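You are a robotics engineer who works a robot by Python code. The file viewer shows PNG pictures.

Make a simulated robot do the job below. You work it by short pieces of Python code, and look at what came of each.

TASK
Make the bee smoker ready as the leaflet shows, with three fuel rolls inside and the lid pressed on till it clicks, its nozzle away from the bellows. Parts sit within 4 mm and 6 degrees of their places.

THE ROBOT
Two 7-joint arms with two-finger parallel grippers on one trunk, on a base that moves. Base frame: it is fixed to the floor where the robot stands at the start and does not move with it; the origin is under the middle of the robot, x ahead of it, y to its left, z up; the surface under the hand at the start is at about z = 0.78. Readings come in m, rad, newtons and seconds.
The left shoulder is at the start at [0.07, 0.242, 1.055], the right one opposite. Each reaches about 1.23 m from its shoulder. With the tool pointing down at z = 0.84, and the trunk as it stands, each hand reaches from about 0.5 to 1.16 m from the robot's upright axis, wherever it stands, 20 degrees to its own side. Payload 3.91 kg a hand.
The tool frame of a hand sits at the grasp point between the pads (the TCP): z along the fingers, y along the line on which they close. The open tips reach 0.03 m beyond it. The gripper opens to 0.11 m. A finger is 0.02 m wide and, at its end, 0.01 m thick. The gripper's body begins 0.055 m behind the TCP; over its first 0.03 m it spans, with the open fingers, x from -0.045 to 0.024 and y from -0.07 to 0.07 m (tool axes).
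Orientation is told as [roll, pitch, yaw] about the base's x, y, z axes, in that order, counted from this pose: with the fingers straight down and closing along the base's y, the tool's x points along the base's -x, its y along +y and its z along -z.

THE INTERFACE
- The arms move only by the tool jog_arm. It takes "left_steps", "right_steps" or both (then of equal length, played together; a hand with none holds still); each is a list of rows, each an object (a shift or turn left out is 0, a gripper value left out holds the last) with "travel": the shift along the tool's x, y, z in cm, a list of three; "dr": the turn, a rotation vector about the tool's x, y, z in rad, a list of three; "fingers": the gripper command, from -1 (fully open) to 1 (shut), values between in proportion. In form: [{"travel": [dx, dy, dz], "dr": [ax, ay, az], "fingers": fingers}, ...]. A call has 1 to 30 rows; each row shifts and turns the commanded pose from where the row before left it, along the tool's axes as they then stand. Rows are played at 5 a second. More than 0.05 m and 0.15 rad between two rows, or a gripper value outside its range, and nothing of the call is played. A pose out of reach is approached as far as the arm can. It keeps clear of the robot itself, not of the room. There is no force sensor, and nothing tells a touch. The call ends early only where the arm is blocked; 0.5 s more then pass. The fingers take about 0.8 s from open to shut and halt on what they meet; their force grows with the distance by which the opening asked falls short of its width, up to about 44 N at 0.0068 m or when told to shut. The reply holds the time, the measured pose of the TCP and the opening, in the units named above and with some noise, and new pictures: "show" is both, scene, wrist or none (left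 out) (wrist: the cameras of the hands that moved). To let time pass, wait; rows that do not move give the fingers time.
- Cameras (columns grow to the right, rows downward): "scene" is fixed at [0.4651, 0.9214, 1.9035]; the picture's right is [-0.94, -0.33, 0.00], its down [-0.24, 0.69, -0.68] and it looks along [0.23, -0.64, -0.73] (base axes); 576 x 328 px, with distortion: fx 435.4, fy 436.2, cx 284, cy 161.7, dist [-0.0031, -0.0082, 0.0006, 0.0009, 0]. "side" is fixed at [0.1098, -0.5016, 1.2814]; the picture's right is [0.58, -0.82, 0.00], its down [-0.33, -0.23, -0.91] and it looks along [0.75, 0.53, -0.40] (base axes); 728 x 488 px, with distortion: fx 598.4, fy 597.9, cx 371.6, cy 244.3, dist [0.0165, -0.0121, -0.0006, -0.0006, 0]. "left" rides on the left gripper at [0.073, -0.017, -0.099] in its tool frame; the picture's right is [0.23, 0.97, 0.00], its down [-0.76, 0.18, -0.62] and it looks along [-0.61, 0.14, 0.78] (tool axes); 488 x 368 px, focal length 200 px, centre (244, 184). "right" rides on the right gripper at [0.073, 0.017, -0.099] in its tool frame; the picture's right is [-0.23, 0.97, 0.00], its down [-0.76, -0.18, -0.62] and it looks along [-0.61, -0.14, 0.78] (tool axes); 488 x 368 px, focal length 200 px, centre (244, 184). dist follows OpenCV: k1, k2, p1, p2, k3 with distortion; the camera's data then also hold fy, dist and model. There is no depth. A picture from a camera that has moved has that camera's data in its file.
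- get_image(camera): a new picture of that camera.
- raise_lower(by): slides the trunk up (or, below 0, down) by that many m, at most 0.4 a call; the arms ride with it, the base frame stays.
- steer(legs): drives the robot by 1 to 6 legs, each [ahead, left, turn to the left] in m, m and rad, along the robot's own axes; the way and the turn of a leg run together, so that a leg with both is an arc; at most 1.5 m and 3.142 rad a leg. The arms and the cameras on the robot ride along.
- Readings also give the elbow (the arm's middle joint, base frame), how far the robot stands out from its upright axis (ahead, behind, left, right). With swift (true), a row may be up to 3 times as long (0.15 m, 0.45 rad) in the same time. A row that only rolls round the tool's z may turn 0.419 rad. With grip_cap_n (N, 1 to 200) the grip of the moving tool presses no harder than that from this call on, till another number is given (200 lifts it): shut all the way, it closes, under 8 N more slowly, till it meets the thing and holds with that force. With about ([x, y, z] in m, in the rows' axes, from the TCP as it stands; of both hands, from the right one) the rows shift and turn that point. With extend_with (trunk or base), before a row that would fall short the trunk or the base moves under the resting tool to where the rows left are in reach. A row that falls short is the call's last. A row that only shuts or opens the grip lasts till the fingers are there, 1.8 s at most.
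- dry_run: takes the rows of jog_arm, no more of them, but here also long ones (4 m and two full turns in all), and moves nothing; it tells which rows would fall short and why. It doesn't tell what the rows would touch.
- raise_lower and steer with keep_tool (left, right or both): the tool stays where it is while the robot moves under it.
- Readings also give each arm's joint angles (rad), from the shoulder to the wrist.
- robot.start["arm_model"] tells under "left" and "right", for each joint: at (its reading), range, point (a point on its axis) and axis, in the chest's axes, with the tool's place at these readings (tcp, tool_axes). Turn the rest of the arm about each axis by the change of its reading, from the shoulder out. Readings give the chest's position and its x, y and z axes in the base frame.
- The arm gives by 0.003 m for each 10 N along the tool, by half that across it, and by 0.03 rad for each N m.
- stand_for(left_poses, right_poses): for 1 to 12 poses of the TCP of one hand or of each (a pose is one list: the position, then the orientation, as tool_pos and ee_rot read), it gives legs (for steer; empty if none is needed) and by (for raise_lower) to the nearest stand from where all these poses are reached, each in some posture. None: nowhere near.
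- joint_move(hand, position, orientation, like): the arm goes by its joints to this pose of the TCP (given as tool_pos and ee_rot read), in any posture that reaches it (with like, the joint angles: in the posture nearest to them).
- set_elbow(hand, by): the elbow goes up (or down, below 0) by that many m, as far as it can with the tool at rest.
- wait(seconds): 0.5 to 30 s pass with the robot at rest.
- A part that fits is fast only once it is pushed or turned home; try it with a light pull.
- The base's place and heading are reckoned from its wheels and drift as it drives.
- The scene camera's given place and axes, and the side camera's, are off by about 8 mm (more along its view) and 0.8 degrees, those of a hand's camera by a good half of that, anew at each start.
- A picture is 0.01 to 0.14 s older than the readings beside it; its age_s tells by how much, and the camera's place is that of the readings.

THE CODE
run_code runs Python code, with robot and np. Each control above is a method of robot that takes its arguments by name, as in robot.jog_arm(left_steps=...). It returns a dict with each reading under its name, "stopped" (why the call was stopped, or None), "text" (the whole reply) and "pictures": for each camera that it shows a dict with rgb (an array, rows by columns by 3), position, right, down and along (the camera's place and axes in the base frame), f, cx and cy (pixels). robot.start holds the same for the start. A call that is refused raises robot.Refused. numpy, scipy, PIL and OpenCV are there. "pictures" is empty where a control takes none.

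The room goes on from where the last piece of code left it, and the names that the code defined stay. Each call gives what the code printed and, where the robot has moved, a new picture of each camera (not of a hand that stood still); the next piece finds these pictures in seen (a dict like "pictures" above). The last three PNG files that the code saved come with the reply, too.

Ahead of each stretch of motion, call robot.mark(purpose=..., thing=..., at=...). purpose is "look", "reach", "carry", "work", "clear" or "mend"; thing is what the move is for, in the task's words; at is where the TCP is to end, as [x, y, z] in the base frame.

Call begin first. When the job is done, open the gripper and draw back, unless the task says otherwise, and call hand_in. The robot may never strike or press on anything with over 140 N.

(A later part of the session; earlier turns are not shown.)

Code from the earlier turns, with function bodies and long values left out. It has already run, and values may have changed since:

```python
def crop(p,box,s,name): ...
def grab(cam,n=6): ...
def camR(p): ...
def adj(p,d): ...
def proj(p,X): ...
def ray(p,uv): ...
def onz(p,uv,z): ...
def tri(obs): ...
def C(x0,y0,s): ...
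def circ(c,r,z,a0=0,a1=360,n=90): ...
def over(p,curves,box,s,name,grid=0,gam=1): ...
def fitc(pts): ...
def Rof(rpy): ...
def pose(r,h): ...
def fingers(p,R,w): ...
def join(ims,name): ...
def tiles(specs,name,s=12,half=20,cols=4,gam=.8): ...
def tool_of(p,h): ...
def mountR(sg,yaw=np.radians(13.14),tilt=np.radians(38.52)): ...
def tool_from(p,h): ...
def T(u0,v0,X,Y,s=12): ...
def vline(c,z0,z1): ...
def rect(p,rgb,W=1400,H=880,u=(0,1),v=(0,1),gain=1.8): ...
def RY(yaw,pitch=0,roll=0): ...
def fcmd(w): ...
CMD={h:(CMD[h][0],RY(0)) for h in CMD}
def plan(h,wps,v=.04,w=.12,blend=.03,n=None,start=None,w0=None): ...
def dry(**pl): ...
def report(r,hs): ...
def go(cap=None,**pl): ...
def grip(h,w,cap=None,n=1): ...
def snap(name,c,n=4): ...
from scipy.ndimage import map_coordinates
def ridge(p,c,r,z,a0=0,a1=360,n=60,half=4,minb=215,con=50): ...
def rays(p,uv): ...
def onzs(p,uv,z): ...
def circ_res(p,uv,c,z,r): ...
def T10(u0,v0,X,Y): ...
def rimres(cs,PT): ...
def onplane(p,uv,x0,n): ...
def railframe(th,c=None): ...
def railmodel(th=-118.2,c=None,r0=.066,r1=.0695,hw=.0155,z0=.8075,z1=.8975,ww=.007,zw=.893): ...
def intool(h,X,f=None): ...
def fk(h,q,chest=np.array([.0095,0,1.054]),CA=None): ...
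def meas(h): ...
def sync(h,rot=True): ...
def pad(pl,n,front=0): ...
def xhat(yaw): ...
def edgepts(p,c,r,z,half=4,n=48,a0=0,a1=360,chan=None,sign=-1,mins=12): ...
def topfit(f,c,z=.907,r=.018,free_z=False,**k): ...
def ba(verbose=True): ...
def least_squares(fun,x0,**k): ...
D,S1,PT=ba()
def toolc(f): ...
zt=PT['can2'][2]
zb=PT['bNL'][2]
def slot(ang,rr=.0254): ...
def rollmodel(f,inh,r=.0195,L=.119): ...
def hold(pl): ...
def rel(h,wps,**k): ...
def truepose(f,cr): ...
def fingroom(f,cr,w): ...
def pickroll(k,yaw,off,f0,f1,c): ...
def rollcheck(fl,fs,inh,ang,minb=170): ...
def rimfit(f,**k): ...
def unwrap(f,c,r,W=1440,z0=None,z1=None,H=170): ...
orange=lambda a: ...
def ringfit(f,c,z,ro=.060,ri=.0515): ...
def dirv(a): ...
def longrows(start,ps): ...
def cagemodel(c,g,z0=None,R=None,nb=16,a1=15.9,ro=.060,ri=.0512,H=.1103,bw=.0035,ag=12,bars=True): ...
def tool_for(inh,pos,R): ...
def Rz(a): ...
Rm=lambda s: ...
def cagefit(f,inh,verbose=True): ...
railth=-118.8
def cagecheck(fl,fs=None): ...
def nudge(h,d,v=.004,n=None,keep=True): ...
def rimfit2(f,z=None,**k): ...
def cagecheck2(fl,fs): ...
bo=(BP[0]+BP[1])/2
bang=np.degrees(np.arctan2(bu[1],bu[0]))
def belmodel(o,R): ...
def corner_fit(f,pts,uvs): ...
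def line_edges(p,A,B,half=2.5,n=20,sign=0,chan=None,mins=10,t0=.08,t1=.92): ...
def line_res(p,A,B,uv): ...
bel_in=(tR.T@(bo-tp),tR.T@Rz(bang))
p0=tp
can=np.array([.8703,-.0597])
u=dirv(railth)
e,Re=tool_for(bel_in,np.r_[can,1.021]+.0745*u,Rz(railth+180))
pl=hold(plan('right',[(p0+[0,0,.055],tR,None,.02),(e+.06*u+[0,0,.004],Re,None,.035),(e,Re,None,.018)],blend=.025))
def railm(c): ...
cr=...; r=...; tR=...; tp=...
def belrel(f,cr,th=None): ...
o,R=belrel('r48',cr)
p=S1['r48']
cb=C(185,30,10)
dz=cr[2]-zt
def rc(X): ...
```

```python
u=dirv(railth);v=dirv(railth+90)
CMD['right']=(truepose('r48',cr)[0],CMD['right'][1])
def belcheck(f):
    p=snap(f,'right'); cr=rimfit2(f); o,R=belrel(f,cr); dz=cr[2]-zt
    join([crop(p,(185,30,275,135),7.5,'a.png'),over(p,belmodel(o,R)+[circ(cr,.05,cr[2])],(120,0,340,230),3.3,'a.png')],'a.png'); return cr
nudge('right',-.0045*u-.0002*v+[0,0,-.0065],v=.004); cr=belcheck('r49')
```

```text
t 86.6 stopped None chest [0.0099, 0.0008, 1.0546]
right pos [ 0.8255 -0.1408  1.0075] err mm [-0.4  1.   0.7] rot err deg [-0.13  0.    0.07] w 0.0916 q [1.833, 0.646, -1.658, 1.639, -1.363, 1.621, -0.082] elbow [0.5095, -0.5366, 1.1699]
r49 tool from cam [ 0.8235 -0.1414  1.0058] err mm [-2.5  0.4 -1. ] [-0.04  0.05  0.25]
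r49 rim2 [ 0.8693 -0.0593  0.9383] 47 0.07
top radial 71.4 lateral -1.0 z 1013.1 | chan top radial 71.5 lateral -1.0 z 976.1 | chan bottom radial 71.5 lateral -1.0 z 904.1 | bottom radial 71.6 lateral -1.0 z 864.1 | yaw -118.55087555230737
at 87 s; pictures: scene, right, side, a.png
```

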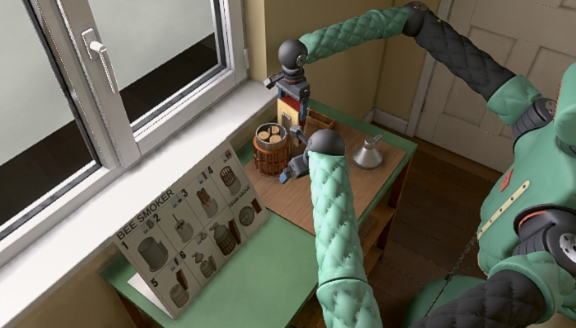

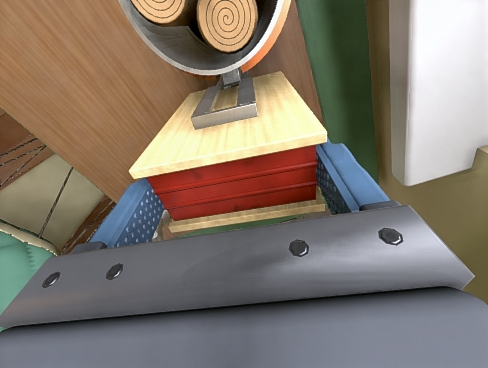

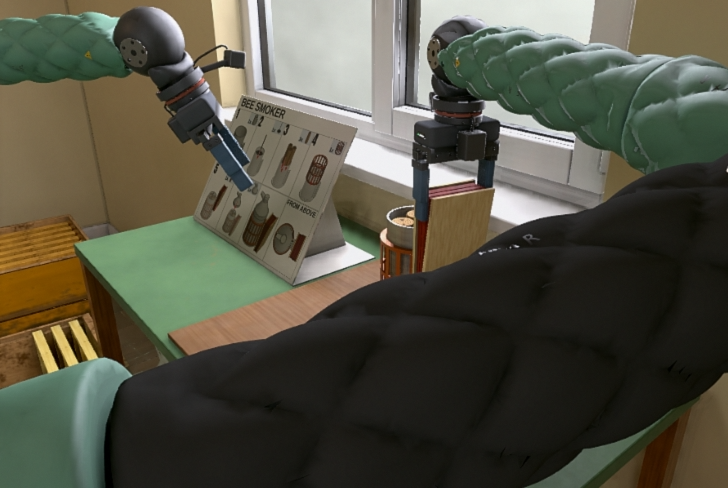

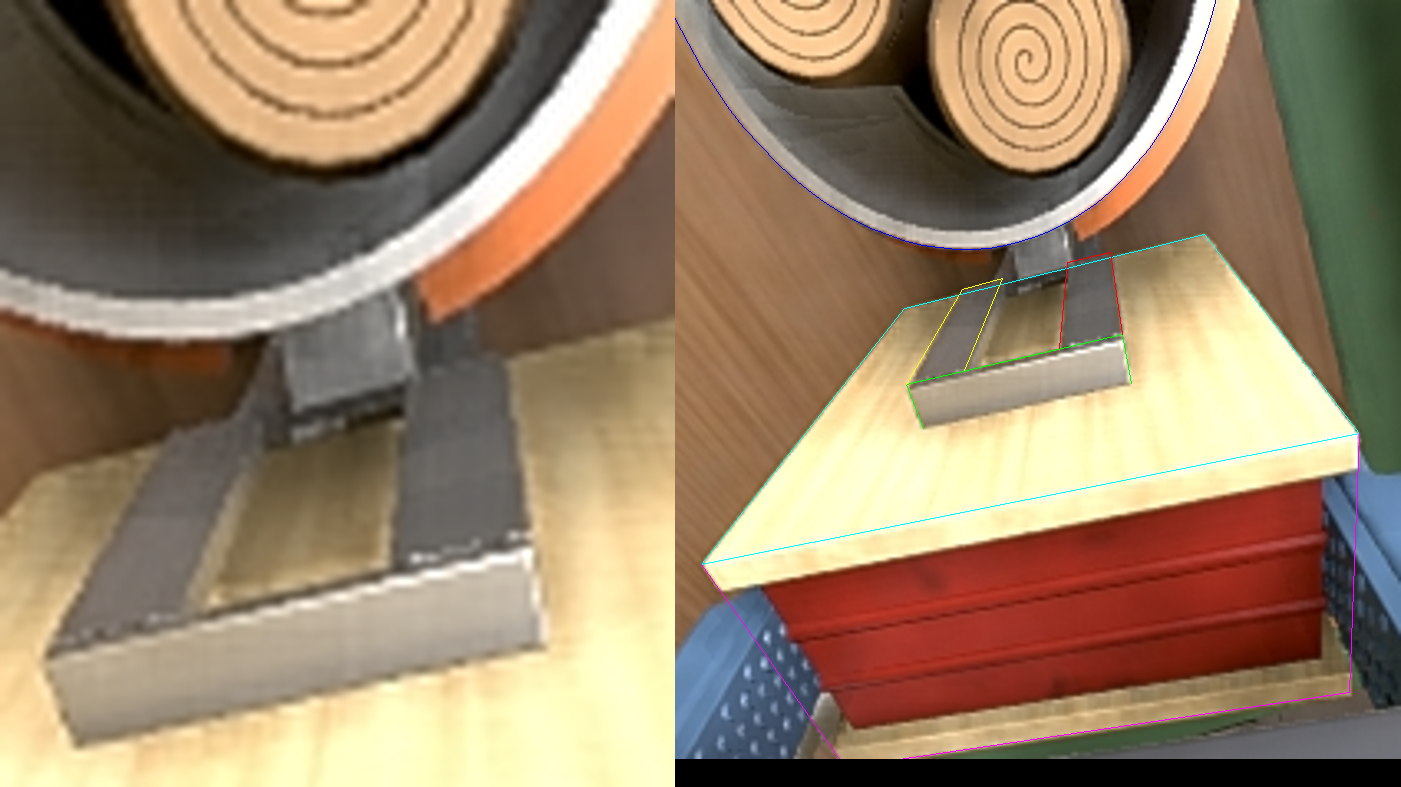

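```python
d=-.0007*u+.0011*v
pl=hold(rel('right',[(d+[0,0,-.002],None,None,.002),(d+[0,0,-.008],None,None,.003)],blend=.001,n=4)); go(right=pl); cr=belcheck('r50')
```

```text
t 87.9 stopped None chest [0.0099, 0.0009, 1.0546]
right pos [ 0.8275 -0.1407  0.998 ] err mm [ 0.3  1.  -0.8] rot err deg [-0.16 -0.05  0.07] w 0.0916 q [1.824, 0.646, -1.662, 1.635, -1.37, 1.614, -0.084] elbow [0.5109, -0.5371, 1.1635]
r50 tool from cam [ 0.8273 -0.1412  0.9977] err mm [ 0.   0.5 -1. ] [-0.05 -0.01  0.14]
r50 rim2 [ 0.8709 -0.0593  0.9386] 48 0.06
top radial 70.2 lateral 0.9 z 1004.7 | chan top radial 70.3 lateral 0.9 z 967.7 | chan bottom radial 70.3 lateral 1.0 z 895.7 | bottom radial 70.3 lateral 1.0 z 855.7 | yaw -118.6627328426119
at 88 s; pictures: scene, right, side, a.png
```

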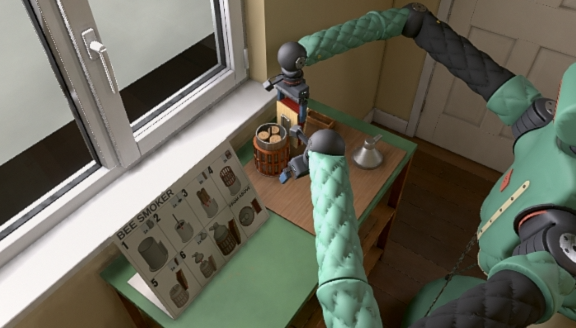

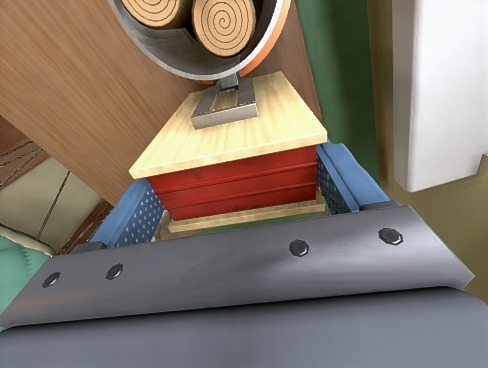

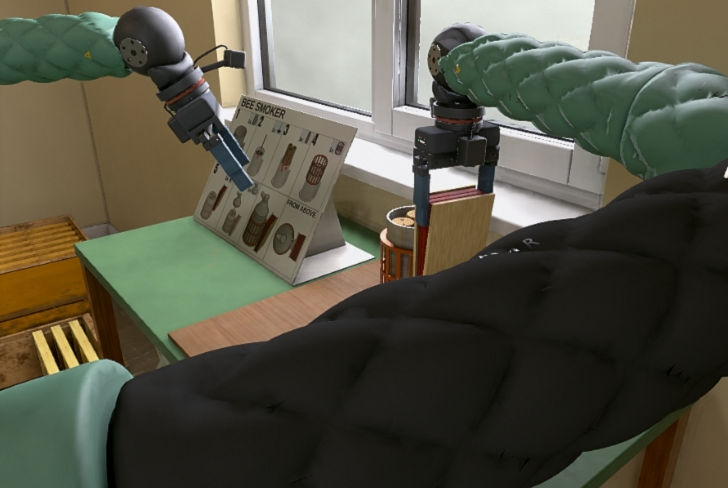

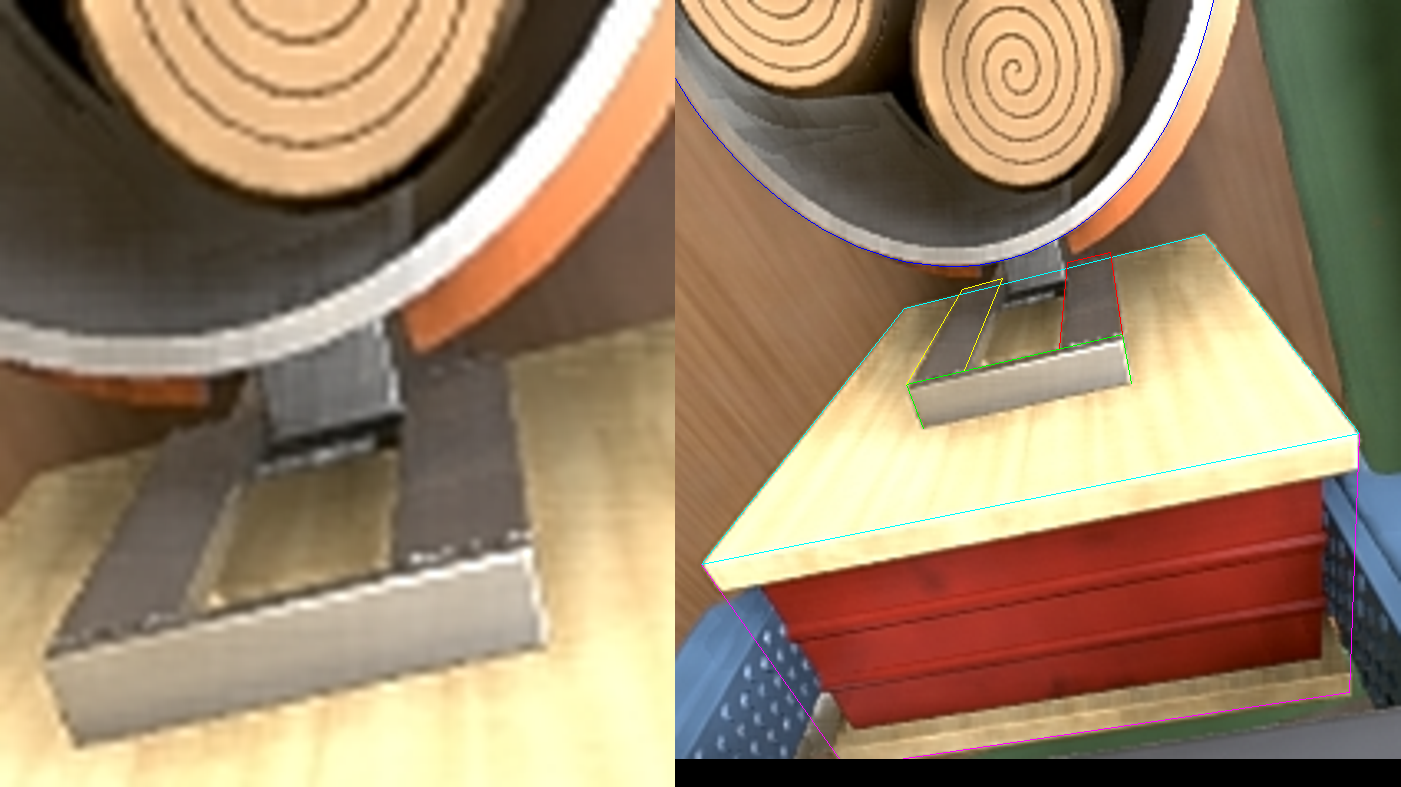

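```python
d=.0003*u-.0004*v
pl=hold(rel('right',[(d+[0,0,-.003],None,None,.003),(d+[0,0,-.016],None,None,.005)],blend=.001)); go(right=pl); cr=belcheck('r51')
```

```text
t 89.3 stopped None chest [0.0098, 0.0008, 1.0546]
right pos [ 0.8244 -0.1422  0.983 ] err mm [-2.3 -0.4  0.2] rot err deg [-0.03 -0.05  0.24] w 0.0916 q [1.806, 0.651, -1.667, 1.649, -1.384, 1.599, -0.079] elbow [0.5119, -0.54, 1.1544]
r51 tool from cam [ 0.8247 -0.1412  0.9826] err mm [-2.   0.6 -0.2] [-0.19  0.05  0.08]
r51 rim2 [ 0.8702 -0.0594  0.9386] 50 0.1
top radial 71.0 lateral -0.7 z 989.5 | chan top radial 71.1 lateral -0.7 z 952.5 | chan bottom radial 71.4 lateral -0.6 z 880.5 | bottom radial 71.5 lateral -0.6 z 840.5 | yaw -118.7248089942837
at 89 s; pictures: scene, right, side, a.png
```

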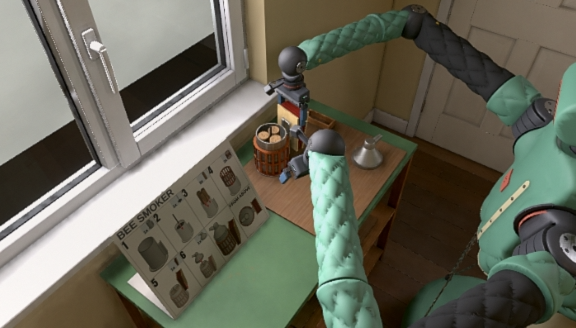

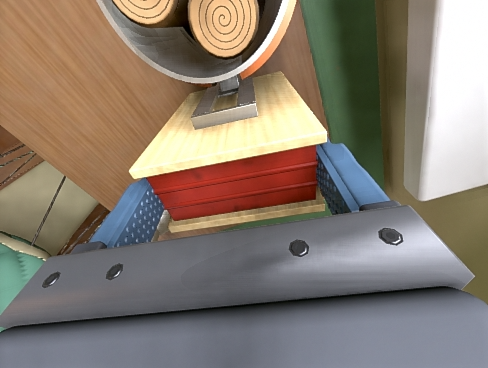

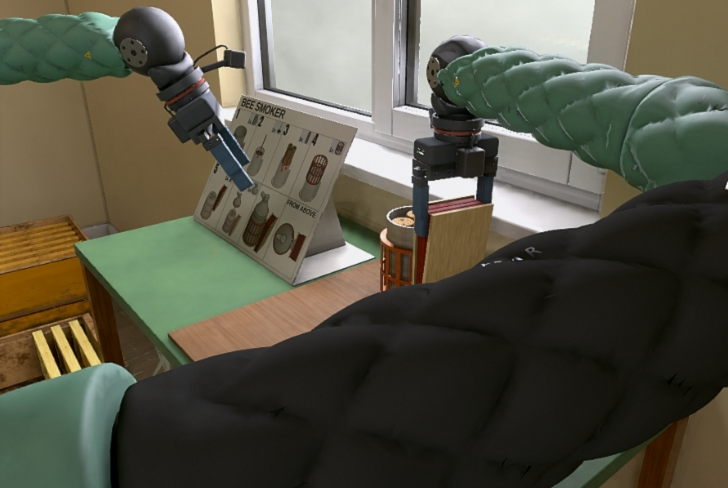

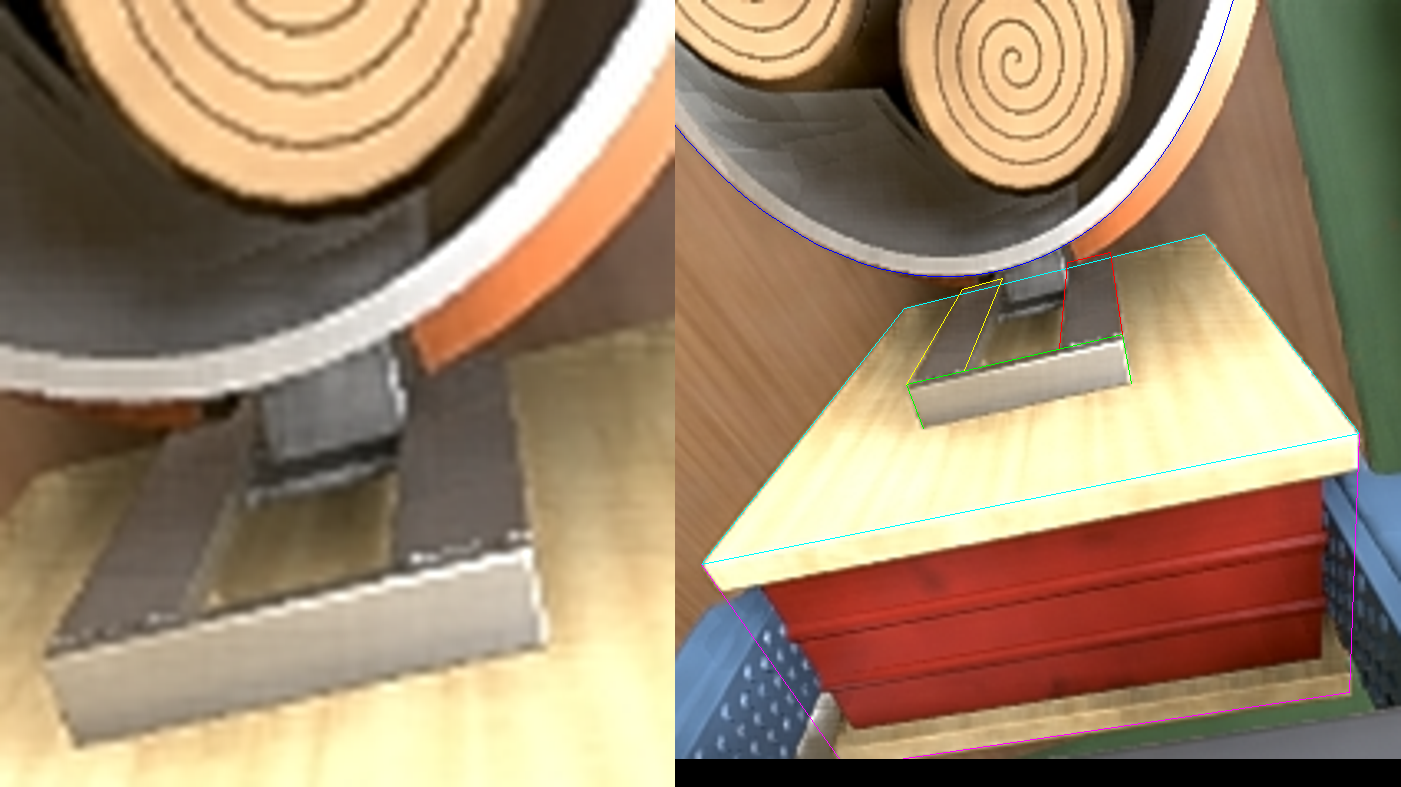

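```python
d=-.0004*u+.0005*v
pl=hold(rel('right',[(d+[0,0,-.01],None,None,.008),(d+[0,0,-.044],None,None,.01)],blend=.001)); go(right=pl); cr=belcheck('r52'); s_=snap('s52','side'); c_=snap('c52','scene')
```

```text
t 90.9 stopped None chest [0.0099, 0.0008, 1.0546]
right pos [ 0.8266 -0.1405  0.9379] err mm [-0.8  1.2 -0.9] rot err deg [-0.03 -0.05  0.24] w 0.0916 q [1.759, 0.653, -1.682, 1.66, -1.424, 1.557, -0.073] elbow [0.5167, -0.5429, 1.1379]
r52 tool from cam [ 0.8272 -0.1412  0.9379] err mm [-0.1  0.5 -0.9] [-0.14  0.1   0.1 ]
r52 rim2 [ 0.871  -0.0596  0.9379] 42 0.09
top radial 69.9 lateral 0.7 z 945.5 | chan top radial 70.1 lateral 0.6 z 908.5 | chan bottom radial 70.3 lateral 0.6 z 836.5 | bottom radial 70.4 lateral 0.6 z 796.5 | yaw -118.69667707681641
at 91 s; pictures: scene, right, side, a.png
```

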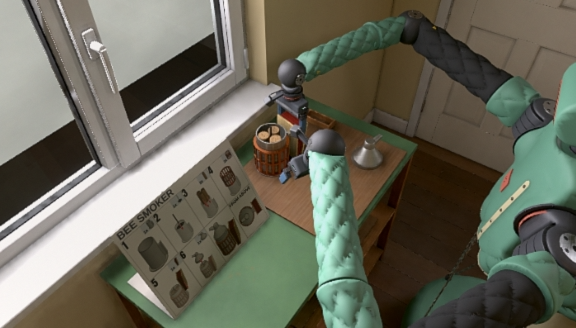

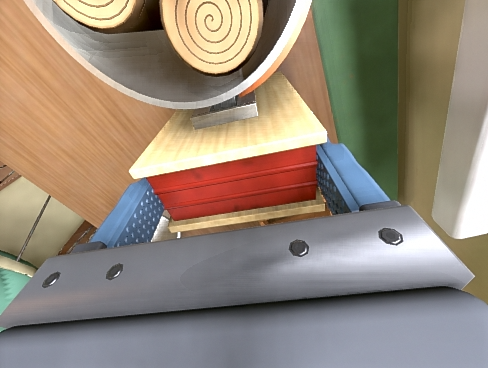

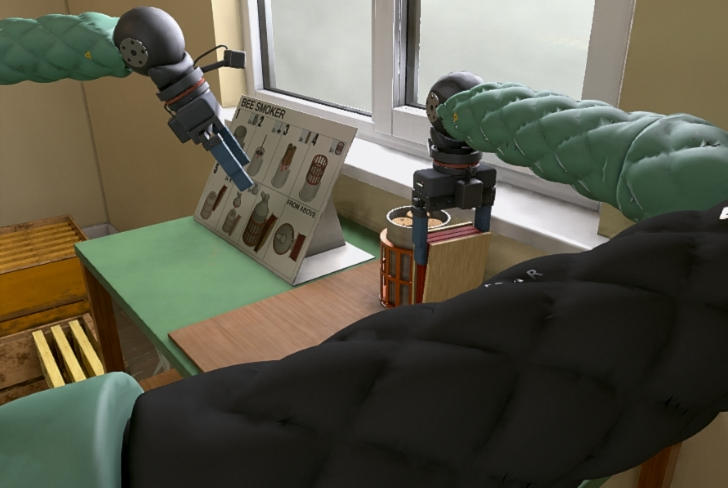

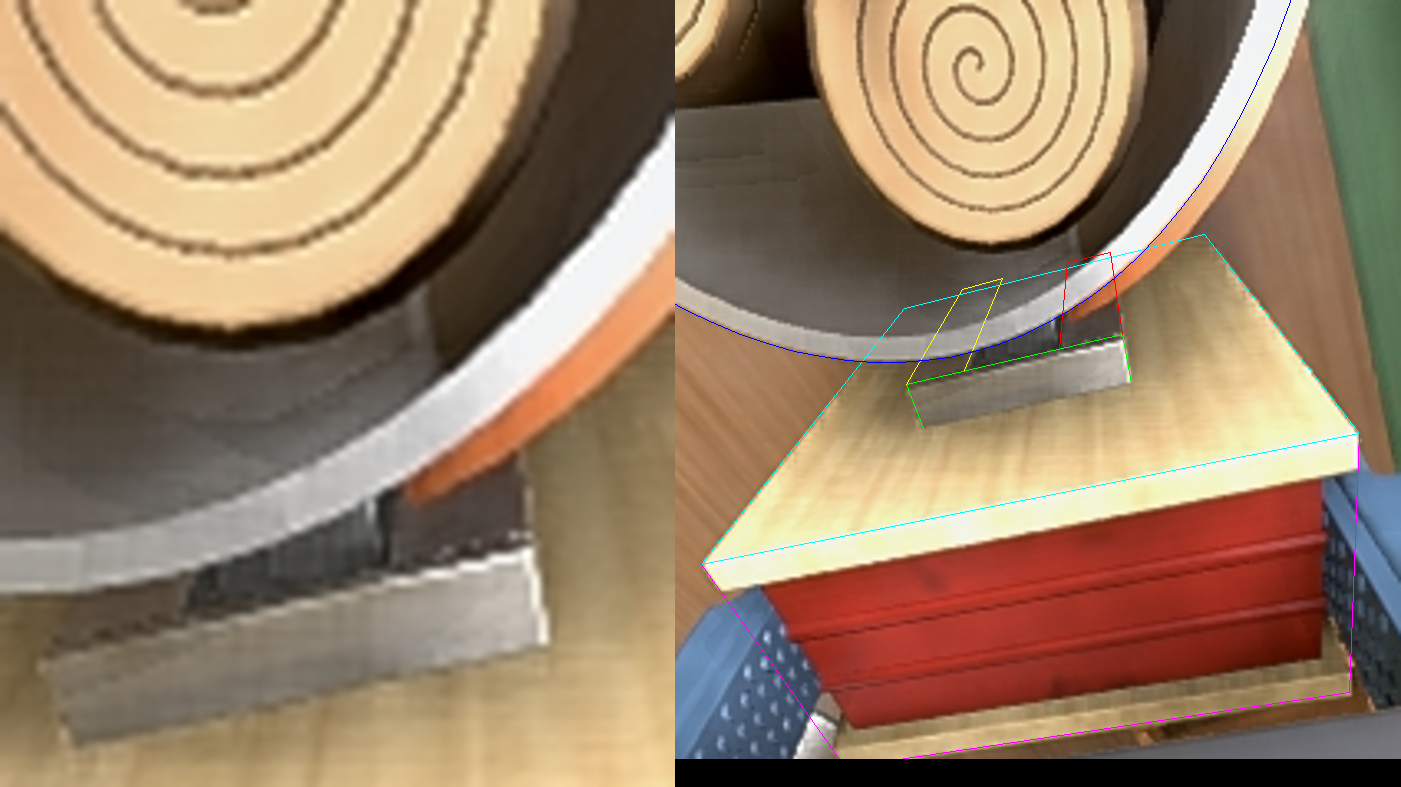

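```python
robot.mark(purpose='work',thing='bellows',at=[.827,-.141,.932])
nudge('right',[0,0,-.007],v=.003); cr=belcheck('r53')
```

```text
t 92.0 stopped None chest [0.0107, 0.0012, 1.0532]
right pos [ 0.8259 -0.1425  0.9307] err mm [-1.5 -0.8 -1.1] rot err deg [-0.01 -0.13  0.12] w 0.0916 q [1.765, 0.658, -1.7, 1.667, -1.424, 1.538, -0.073] elbow [0.5154, -0.5428, 1.1351]
r53 tool from cam [ 0.826  -0.1429  0.9309] err mm [-1.4 -1.3 -0.9] [ 0.02 -0.11  0.17]
r53 rim2 [ 0.8711 -0.0606  0.9385] 40 0.06
top radial 71.3 lateral -0.1 z 938.0 | chan top radial 71.3 lateral -0.1 z 901.0 | chan bottom radial 71.2 lateral 0.0 z 829.0 | bottom radial 71.2 lateral 0.1 z 789.0 | yaw -118.63174427525334
at 92 s; pictures: scene, right, side, a.png
```

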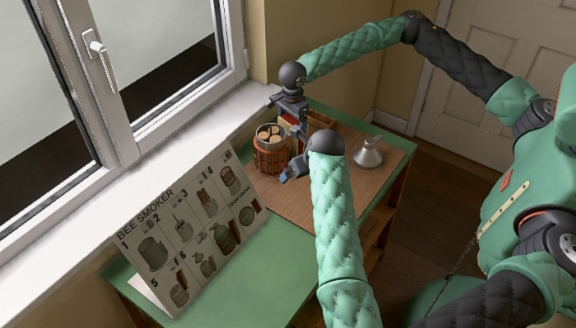

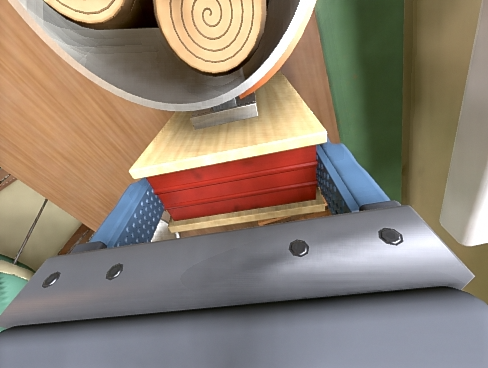

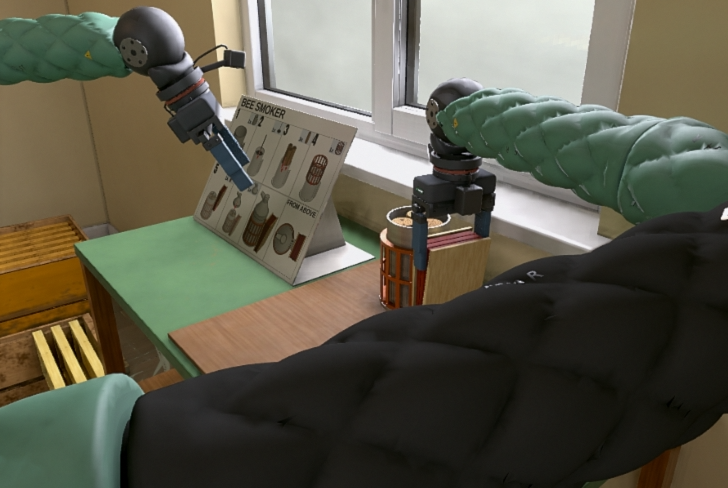

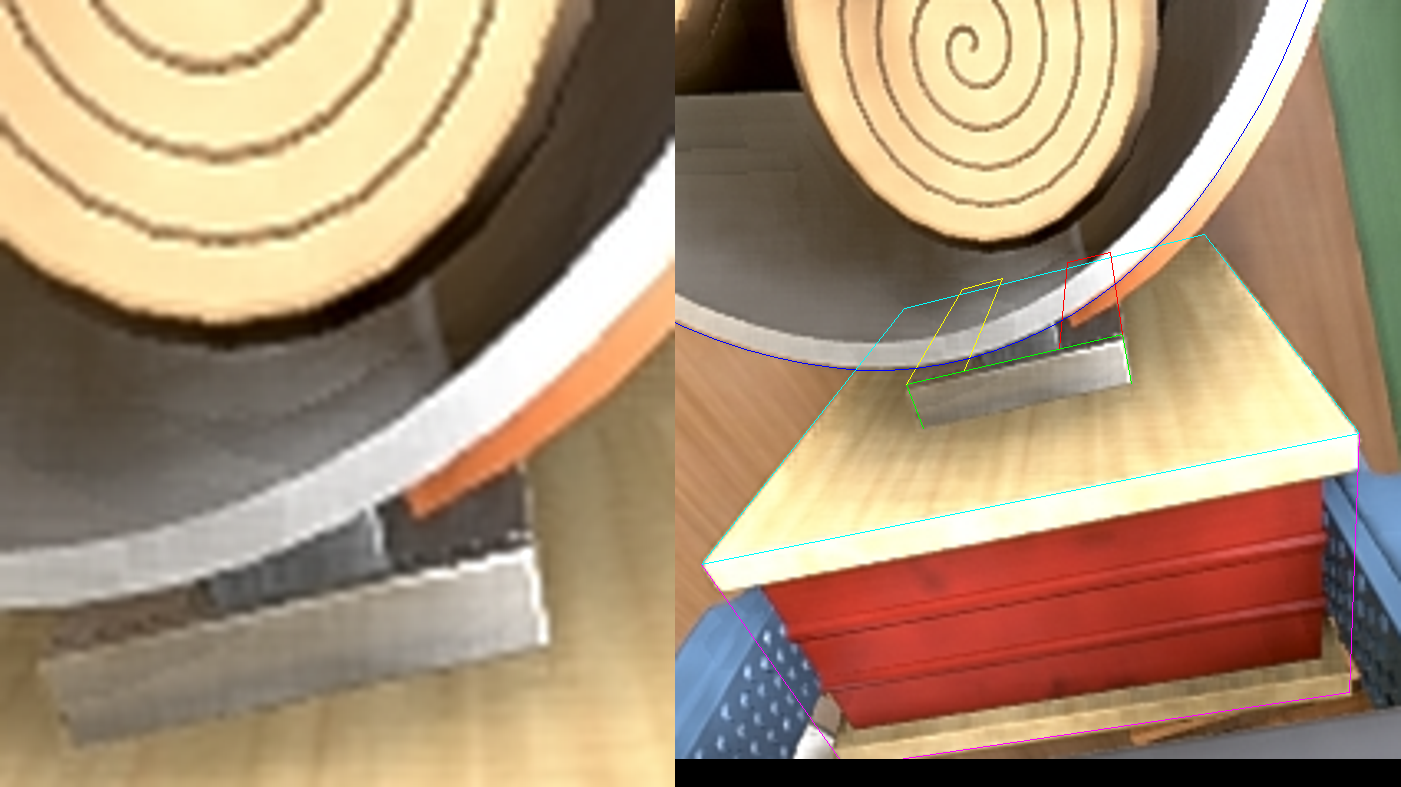

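```python
nudge('right',[0,0,-.004],v=.003,n=2); cr=belcheck('r54')
```

```text
t 92.6 stopped None chest [0.0099, 0.0019, 1.0539]
right pos [ 0.8262 -0.1428  0.9304] err mm [-1.2 -1.1  2.6] rot err deg [ 0.23 -0.06  0.12] w 0.0916 q [1.763, 0.656, -1.698, 1.665, -1.424, 1.536, -0.075] elbow [0.5131, -0.5458, 1.1332]
r54 tool from cam [ 0.824  -0.1411  0.93  ] err mm [-3.4  0.6  2.2] [ 0.19 -0.02  0.13]
r54 rim2 [ 0.8688 -0.0585  0.9381] 40 0.09
top radial 71.4 lateral 0.2 z 937.5 | chan top radial 71.3 lateral 0.2 z 900.5 | chan bottom radial 71.1 lateral 0.1 z 828.5 | bottom radial 70.9 lateral 0.0 z 788.5 | yaw -118.67316277407969
at 93 s; pictures: scene, side, a.png
```

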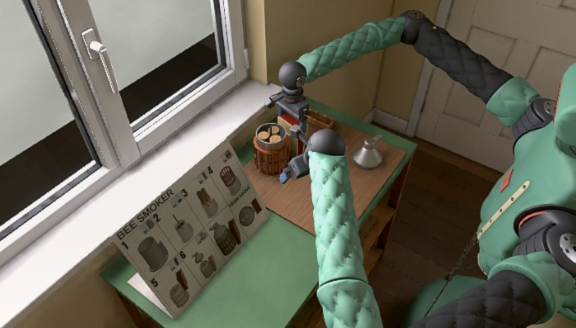

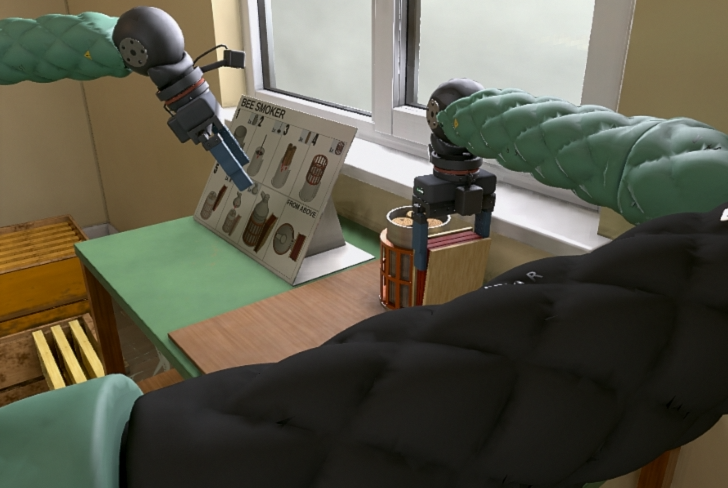

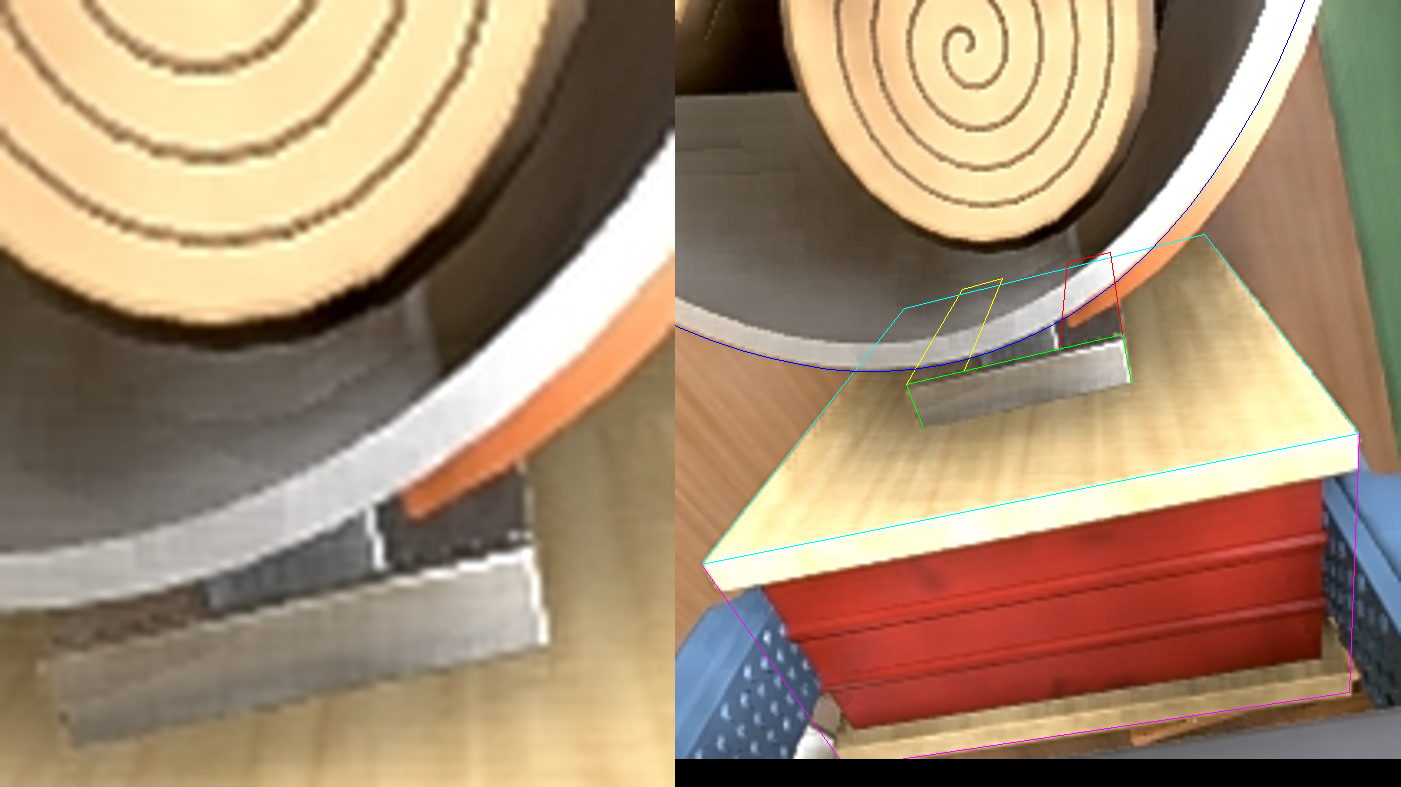

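```python
def corrected(f,cr):
    q=dict(S1[f]); q['position']=q['position']-(cr-np.r_[can,zt]); return q
LV={'side':S1['s46'],'l19':corrected('l19',rimfit2('l19')),'l40':corrected('l40',rimfit2('l40')),'l35':corrected('l35',rimfit2('l35')),'l32':S1['l32'],'l46':S1['l46'],'l27':corrected('l27',rimfit2('l27')),'scene':S1['c52']}
def lidmodel(c,ang,z0=None,R=None,ro=.054,hs=.02,H=.0893):
    z0=zb if z0 is None else z0; d=dirv(ang)
    L=[circ((0,0),ro,0),circ((0,0),ro,hs),circ((0,0),.0165,H),circ((0,0),.019,.064),np.array([[0,0,.075],.056*d+[0,0,.087]])]
    return [(x if R is None else x@R.T)+[c[0],c[1],z0] for x in L]
lc=np.array([.5615,-.197]); M=lidmodel(lc,-125)
ims=[]
for k in ['side','l19','l40','l32','l46','l27']:
    uv=proj(LV[k],np.vstack(M)); a=uv.min(0)-8;b=uv.max(0)+8; w=max(b-a); ims.append(over(LV[k],M,(int(a[0]),int(a[1]),int(a[0]+w),int(a[1]+w)),480/int(w),'a.png')); print(k,int(a[0]),int(a[1]),480/int(w))
join(ims[:3],'a.png');join(ims[3:],'b.png')
```

```text
l19 rim2 [ 0.8708 -0.0603  0.9383] 97 0.11
l40 rim2 [ 0.8705 -0.0593  0.938 ] 120 0.1
l35 rim2 [ 0.8705 -0.0595  0.9391] 120 0.09
l27 rim2 [ 0.8703 -0.0592  0.9398] 99 0.09
side 325 358 3.9344262295081966
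l19 389 5 3.2653061224489797
l40 351 200 3.84
l32 326 88 3.096774193548387
l46 378 84 3.9669421487603307
l27 298 153 6.956521739130435
at 93 s; pictures: a.png, b.png
```

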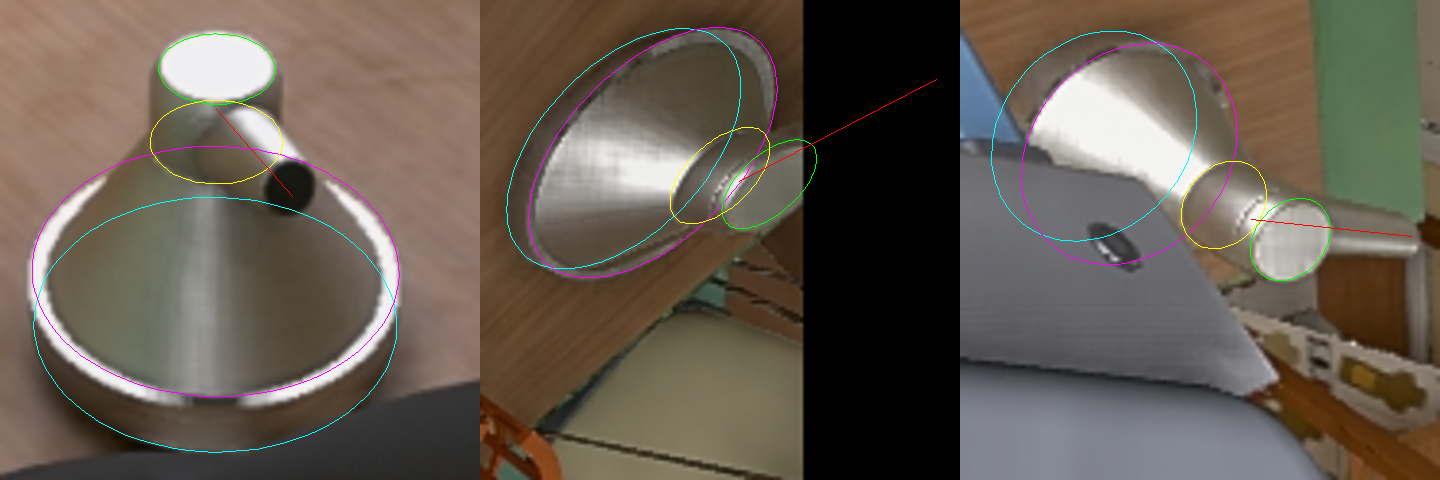

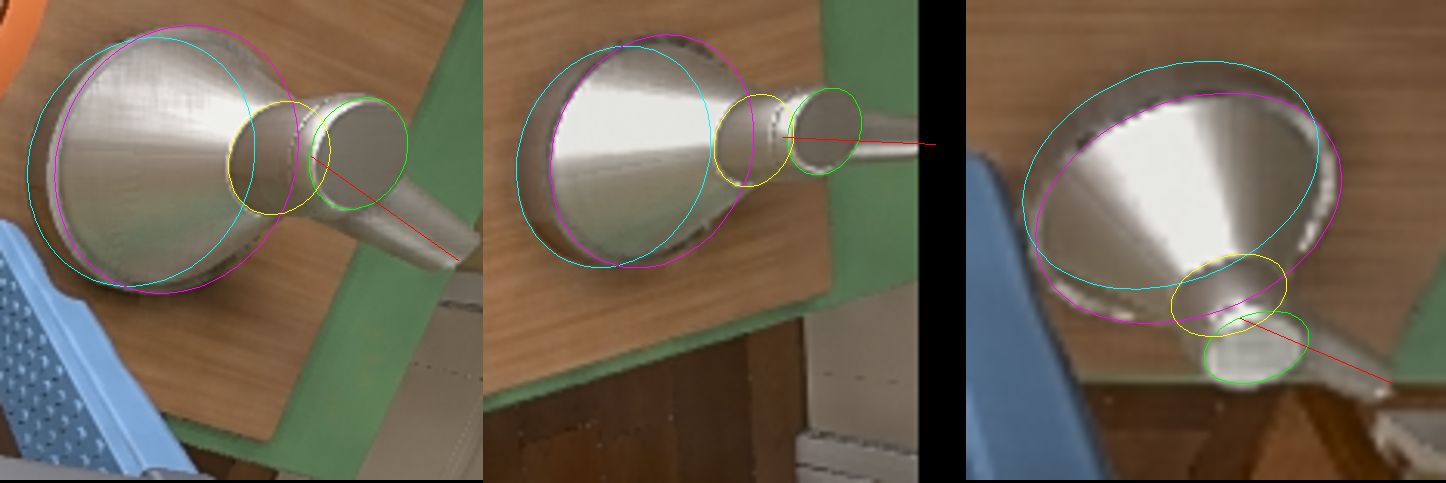

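```python
tipN=tri([(LV['side'],C(325,358,3.934)(289,187)),(LV['l40'],C(351,200,3.84)(450,236)),(LV['l32'],C(326,88,3.097)(462,250)),(LV['l27'],C(298,153,6.957)(415,381))])
kn=tri([(LV['side'],C(325,358,3.934)(217,67)),(LV['l40'],C(351,200,3.84)(330,239)),(LV['l32'],C(326,88,3.097)(360,153)),(LV['l46'],C(378,84,3.967)(343,131))])
nang=np.degrees(np.arctan2(*(tipN-kn)[1::-1])); print(kn,tipN,nang,np.linalg.norm((tipN-kn)[:2]))
robot.mark(purpose='clear',thing='bellows',at=[.826,-.142,.995])
pl=rel('right',[([0,0,.003],None,.11)],n=1); pl['rows']=[dict(pl['rows'][0],fingers=-1.),dict(travel=[0,0,0],dr=[0,0,0],fingers=-1.)]; go(right=pl)
p=snap('r55','right',8); cr55=rimfit2('r55'); o,R=belrel('r55',cr55)
over(p,belmodel(o,R)+[circ(cr55,.05,cr55[2])],(100,0,390,240),4.5,'a.png'); tiles([(p,(129,175)),(p,(327,136))],'b.png',s=16,half=14,cols=2)
```

```text
[ 0.5619 -0.197   0.8773] [ 0.5323 -0.2401  0.8758] -124.42942466739012 0.052364564870538005
t 93.4 stopped None chest [0.0104, 0.0019, 1.0537]
right pos [ 0.8264 -0.1417  0.9301] err mm [-1.  -0.  -0.7] rot err deg [-0.29 -0.17  0.18] w 0.1094 q [1.765, 0.654, -1.702, 1.667, -1.429, 1.539, -0.07] elbow [0.5148, -0.5408, 1.1348]
r55 tool from cam [ 0.8253 -0.1418  0.9301] err mm [-2.  -0.1 -0.7] [-0.26 -0.23  0.14]
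r55 rim2 [ 0.87   -0.0602  0.939 ] 41 0.11
top radial 70.5 lateral -0.1 z 936.6 | chan top radial 70.5 lateral 0.1 z 899.6 | chan bottom radial 70.7 lateral 0.5 z 827.6 | bottom radial 70.8 lateral 0.7 z 787.6 | yaw -118.66105048316435
at 93 s; pictures: scene, right, side, a.png, b.png
```

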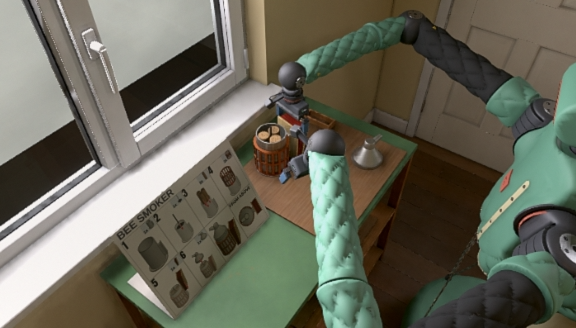

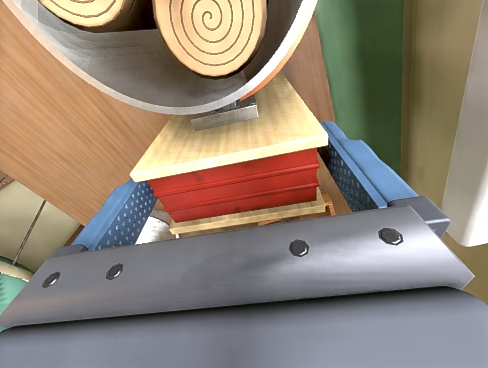

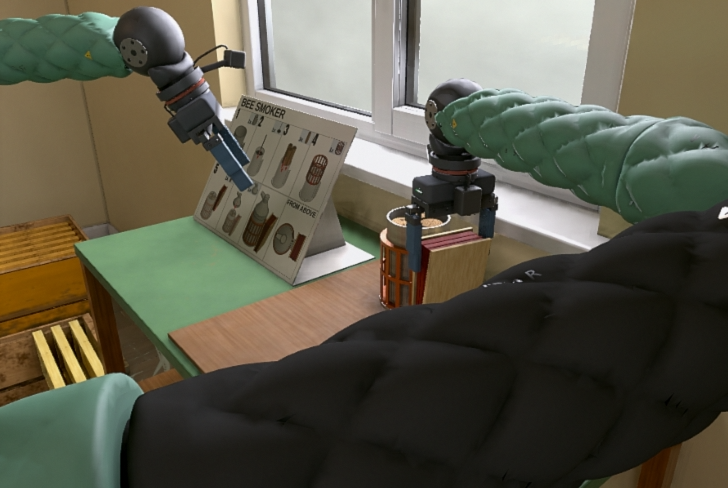

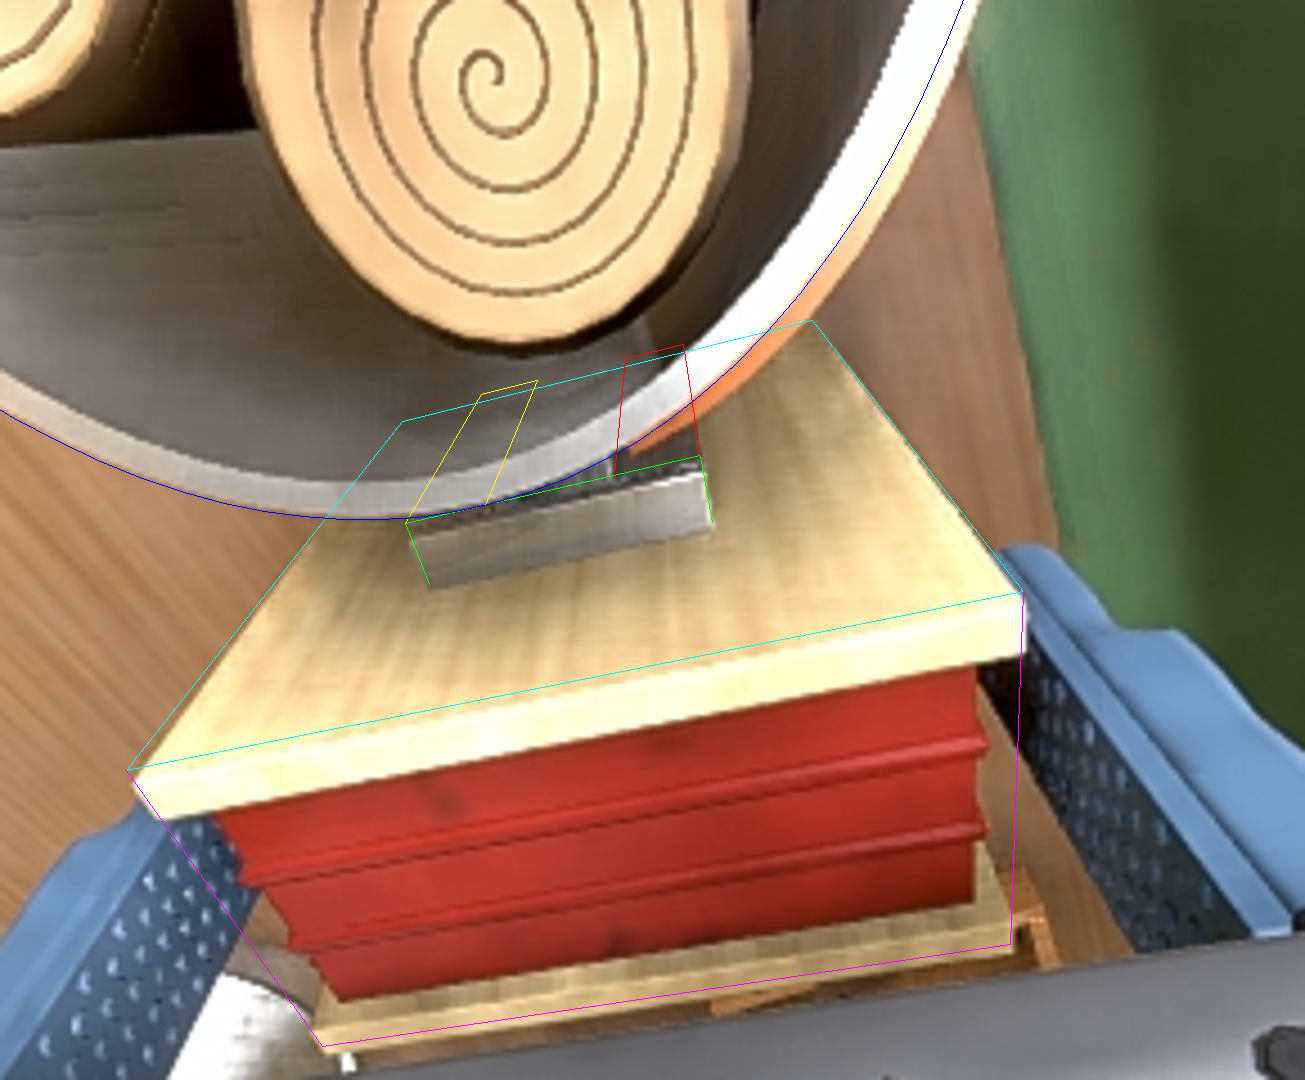

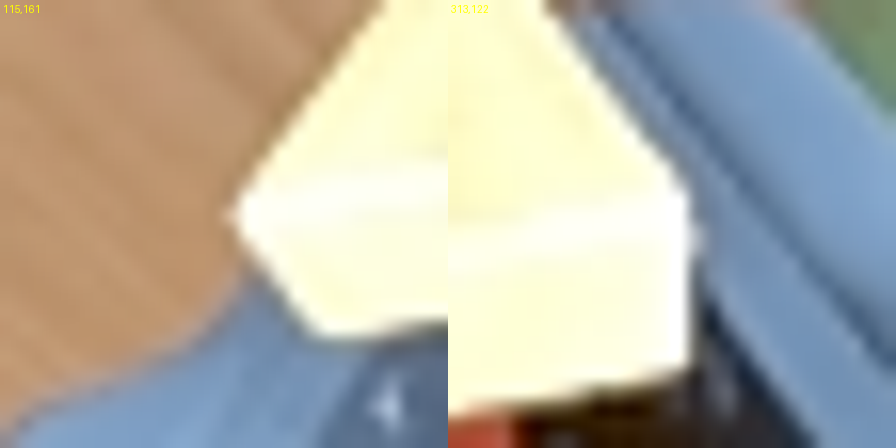

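```python
p=corrected('r55',cr55)
for z in (.9365,.9375): 
    a,b=onz(p,T(115,161,228,215,16),z),onz(p,T(313,122,244,215,16),z); print(z,a,b,np.linalg.norm(a-b),((a+b)/2-np.r_[can,0])@u,((a+b)/2-np.r_[can,0])@v,np.degrees(np.arctan2(*(b-a)[1::-1]))-90)
lc=kn[:2].copy(); lyaw=-105.; gL=np.r_[lc,zb+.0955]
CMD['right']=(truepose('r55',cr55)[0],CMD['right'][1]); p0,Rr=CMD['right']
pyaw=lyaw-(nang+360-(railth+.3+180))%360; print(pyaw)
print(robot.dry_run(right_steps=longrows(CMD['right'],[(p0+[0,0,.065],Rr),(gL+[0,0,.08],RY(lyaw)),(gL,RY(lyaw)),(gL+[.05,.02,.15],RY(lyaw-60)),([.78,-.1,1.085],RY(pyaw+20)),([.87,-.06,1.075],RY(pyaw)),([.87,-.06,1.01],RY(pyaw))]))['text'])
robot.mark(purpose='reach',thing='lid',at=gL.tolist())
pl=plan('right',[(p0+[0,0,.035],Rr,.11,.022),(p0+[-.004,-.001,.075],Rr,.11,.03),(gL+[.012,.003,.095],RY(lyaw),.068),(gL+[0,0,.045],RY(lyaw),.062,.025)],blend=.02)
r=dry(right=pl)
if 'every row' in r['text']:
    r=go(right=pl); p=snap('r56','right'); s_=snap('s56','side',8); c_=snap('c56','scene',8); rimfit('s56')
    over(p,lidmodel(lc,nang,ro=.0548,hs=.017),(140,20,340,220),5,'a.png'); crop(s_,(360,185,510,345),6,'b.png')
```

```text
0.9365 [ 0.7911 -0.0989  0.9365] [ 0.8795 -0.1477  0.9365] 0.1009711125178435 0.07257260738796802 -4.30972669616425e-05 -118.89511555003705
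0.9375 [ 0.7921 -0.0988  0.9375] [ 0.8795 -0.147   0.9375] 0.09978998347491562 0.07202029801327081 0.00020213893947067005 -118.89511555003702
-279.0705753326099
every row is in reach
{'right': (13, np.float64(3.9), np.float64(0.037))} every row is in reach
t 97.0 stopped None chest [0.0086, 0.0013, 1.0568]
right pos [ 0.5637 -0.1973  0.9268] err mm [ 1.8 -0.3 -1.4] rot err deg [ 0.19 -0.17 -0.02] w 0.0624 q [1.794, 0.981, -1.674, 2.309, -1.433, 1.545, 0.012] elbow [0.3957, -0.672, 1.1263]
r56 tool from cam [ 0.5632 -0.1962  0.9269] err mm [ 1.3  0.8 -1.4] [ 0.03 -0.02 -0.2 ]
s56 rim [ 0.8653 -0.0617] 1
at 97 s; pictures: scene, right, side, a.png, b.png
```

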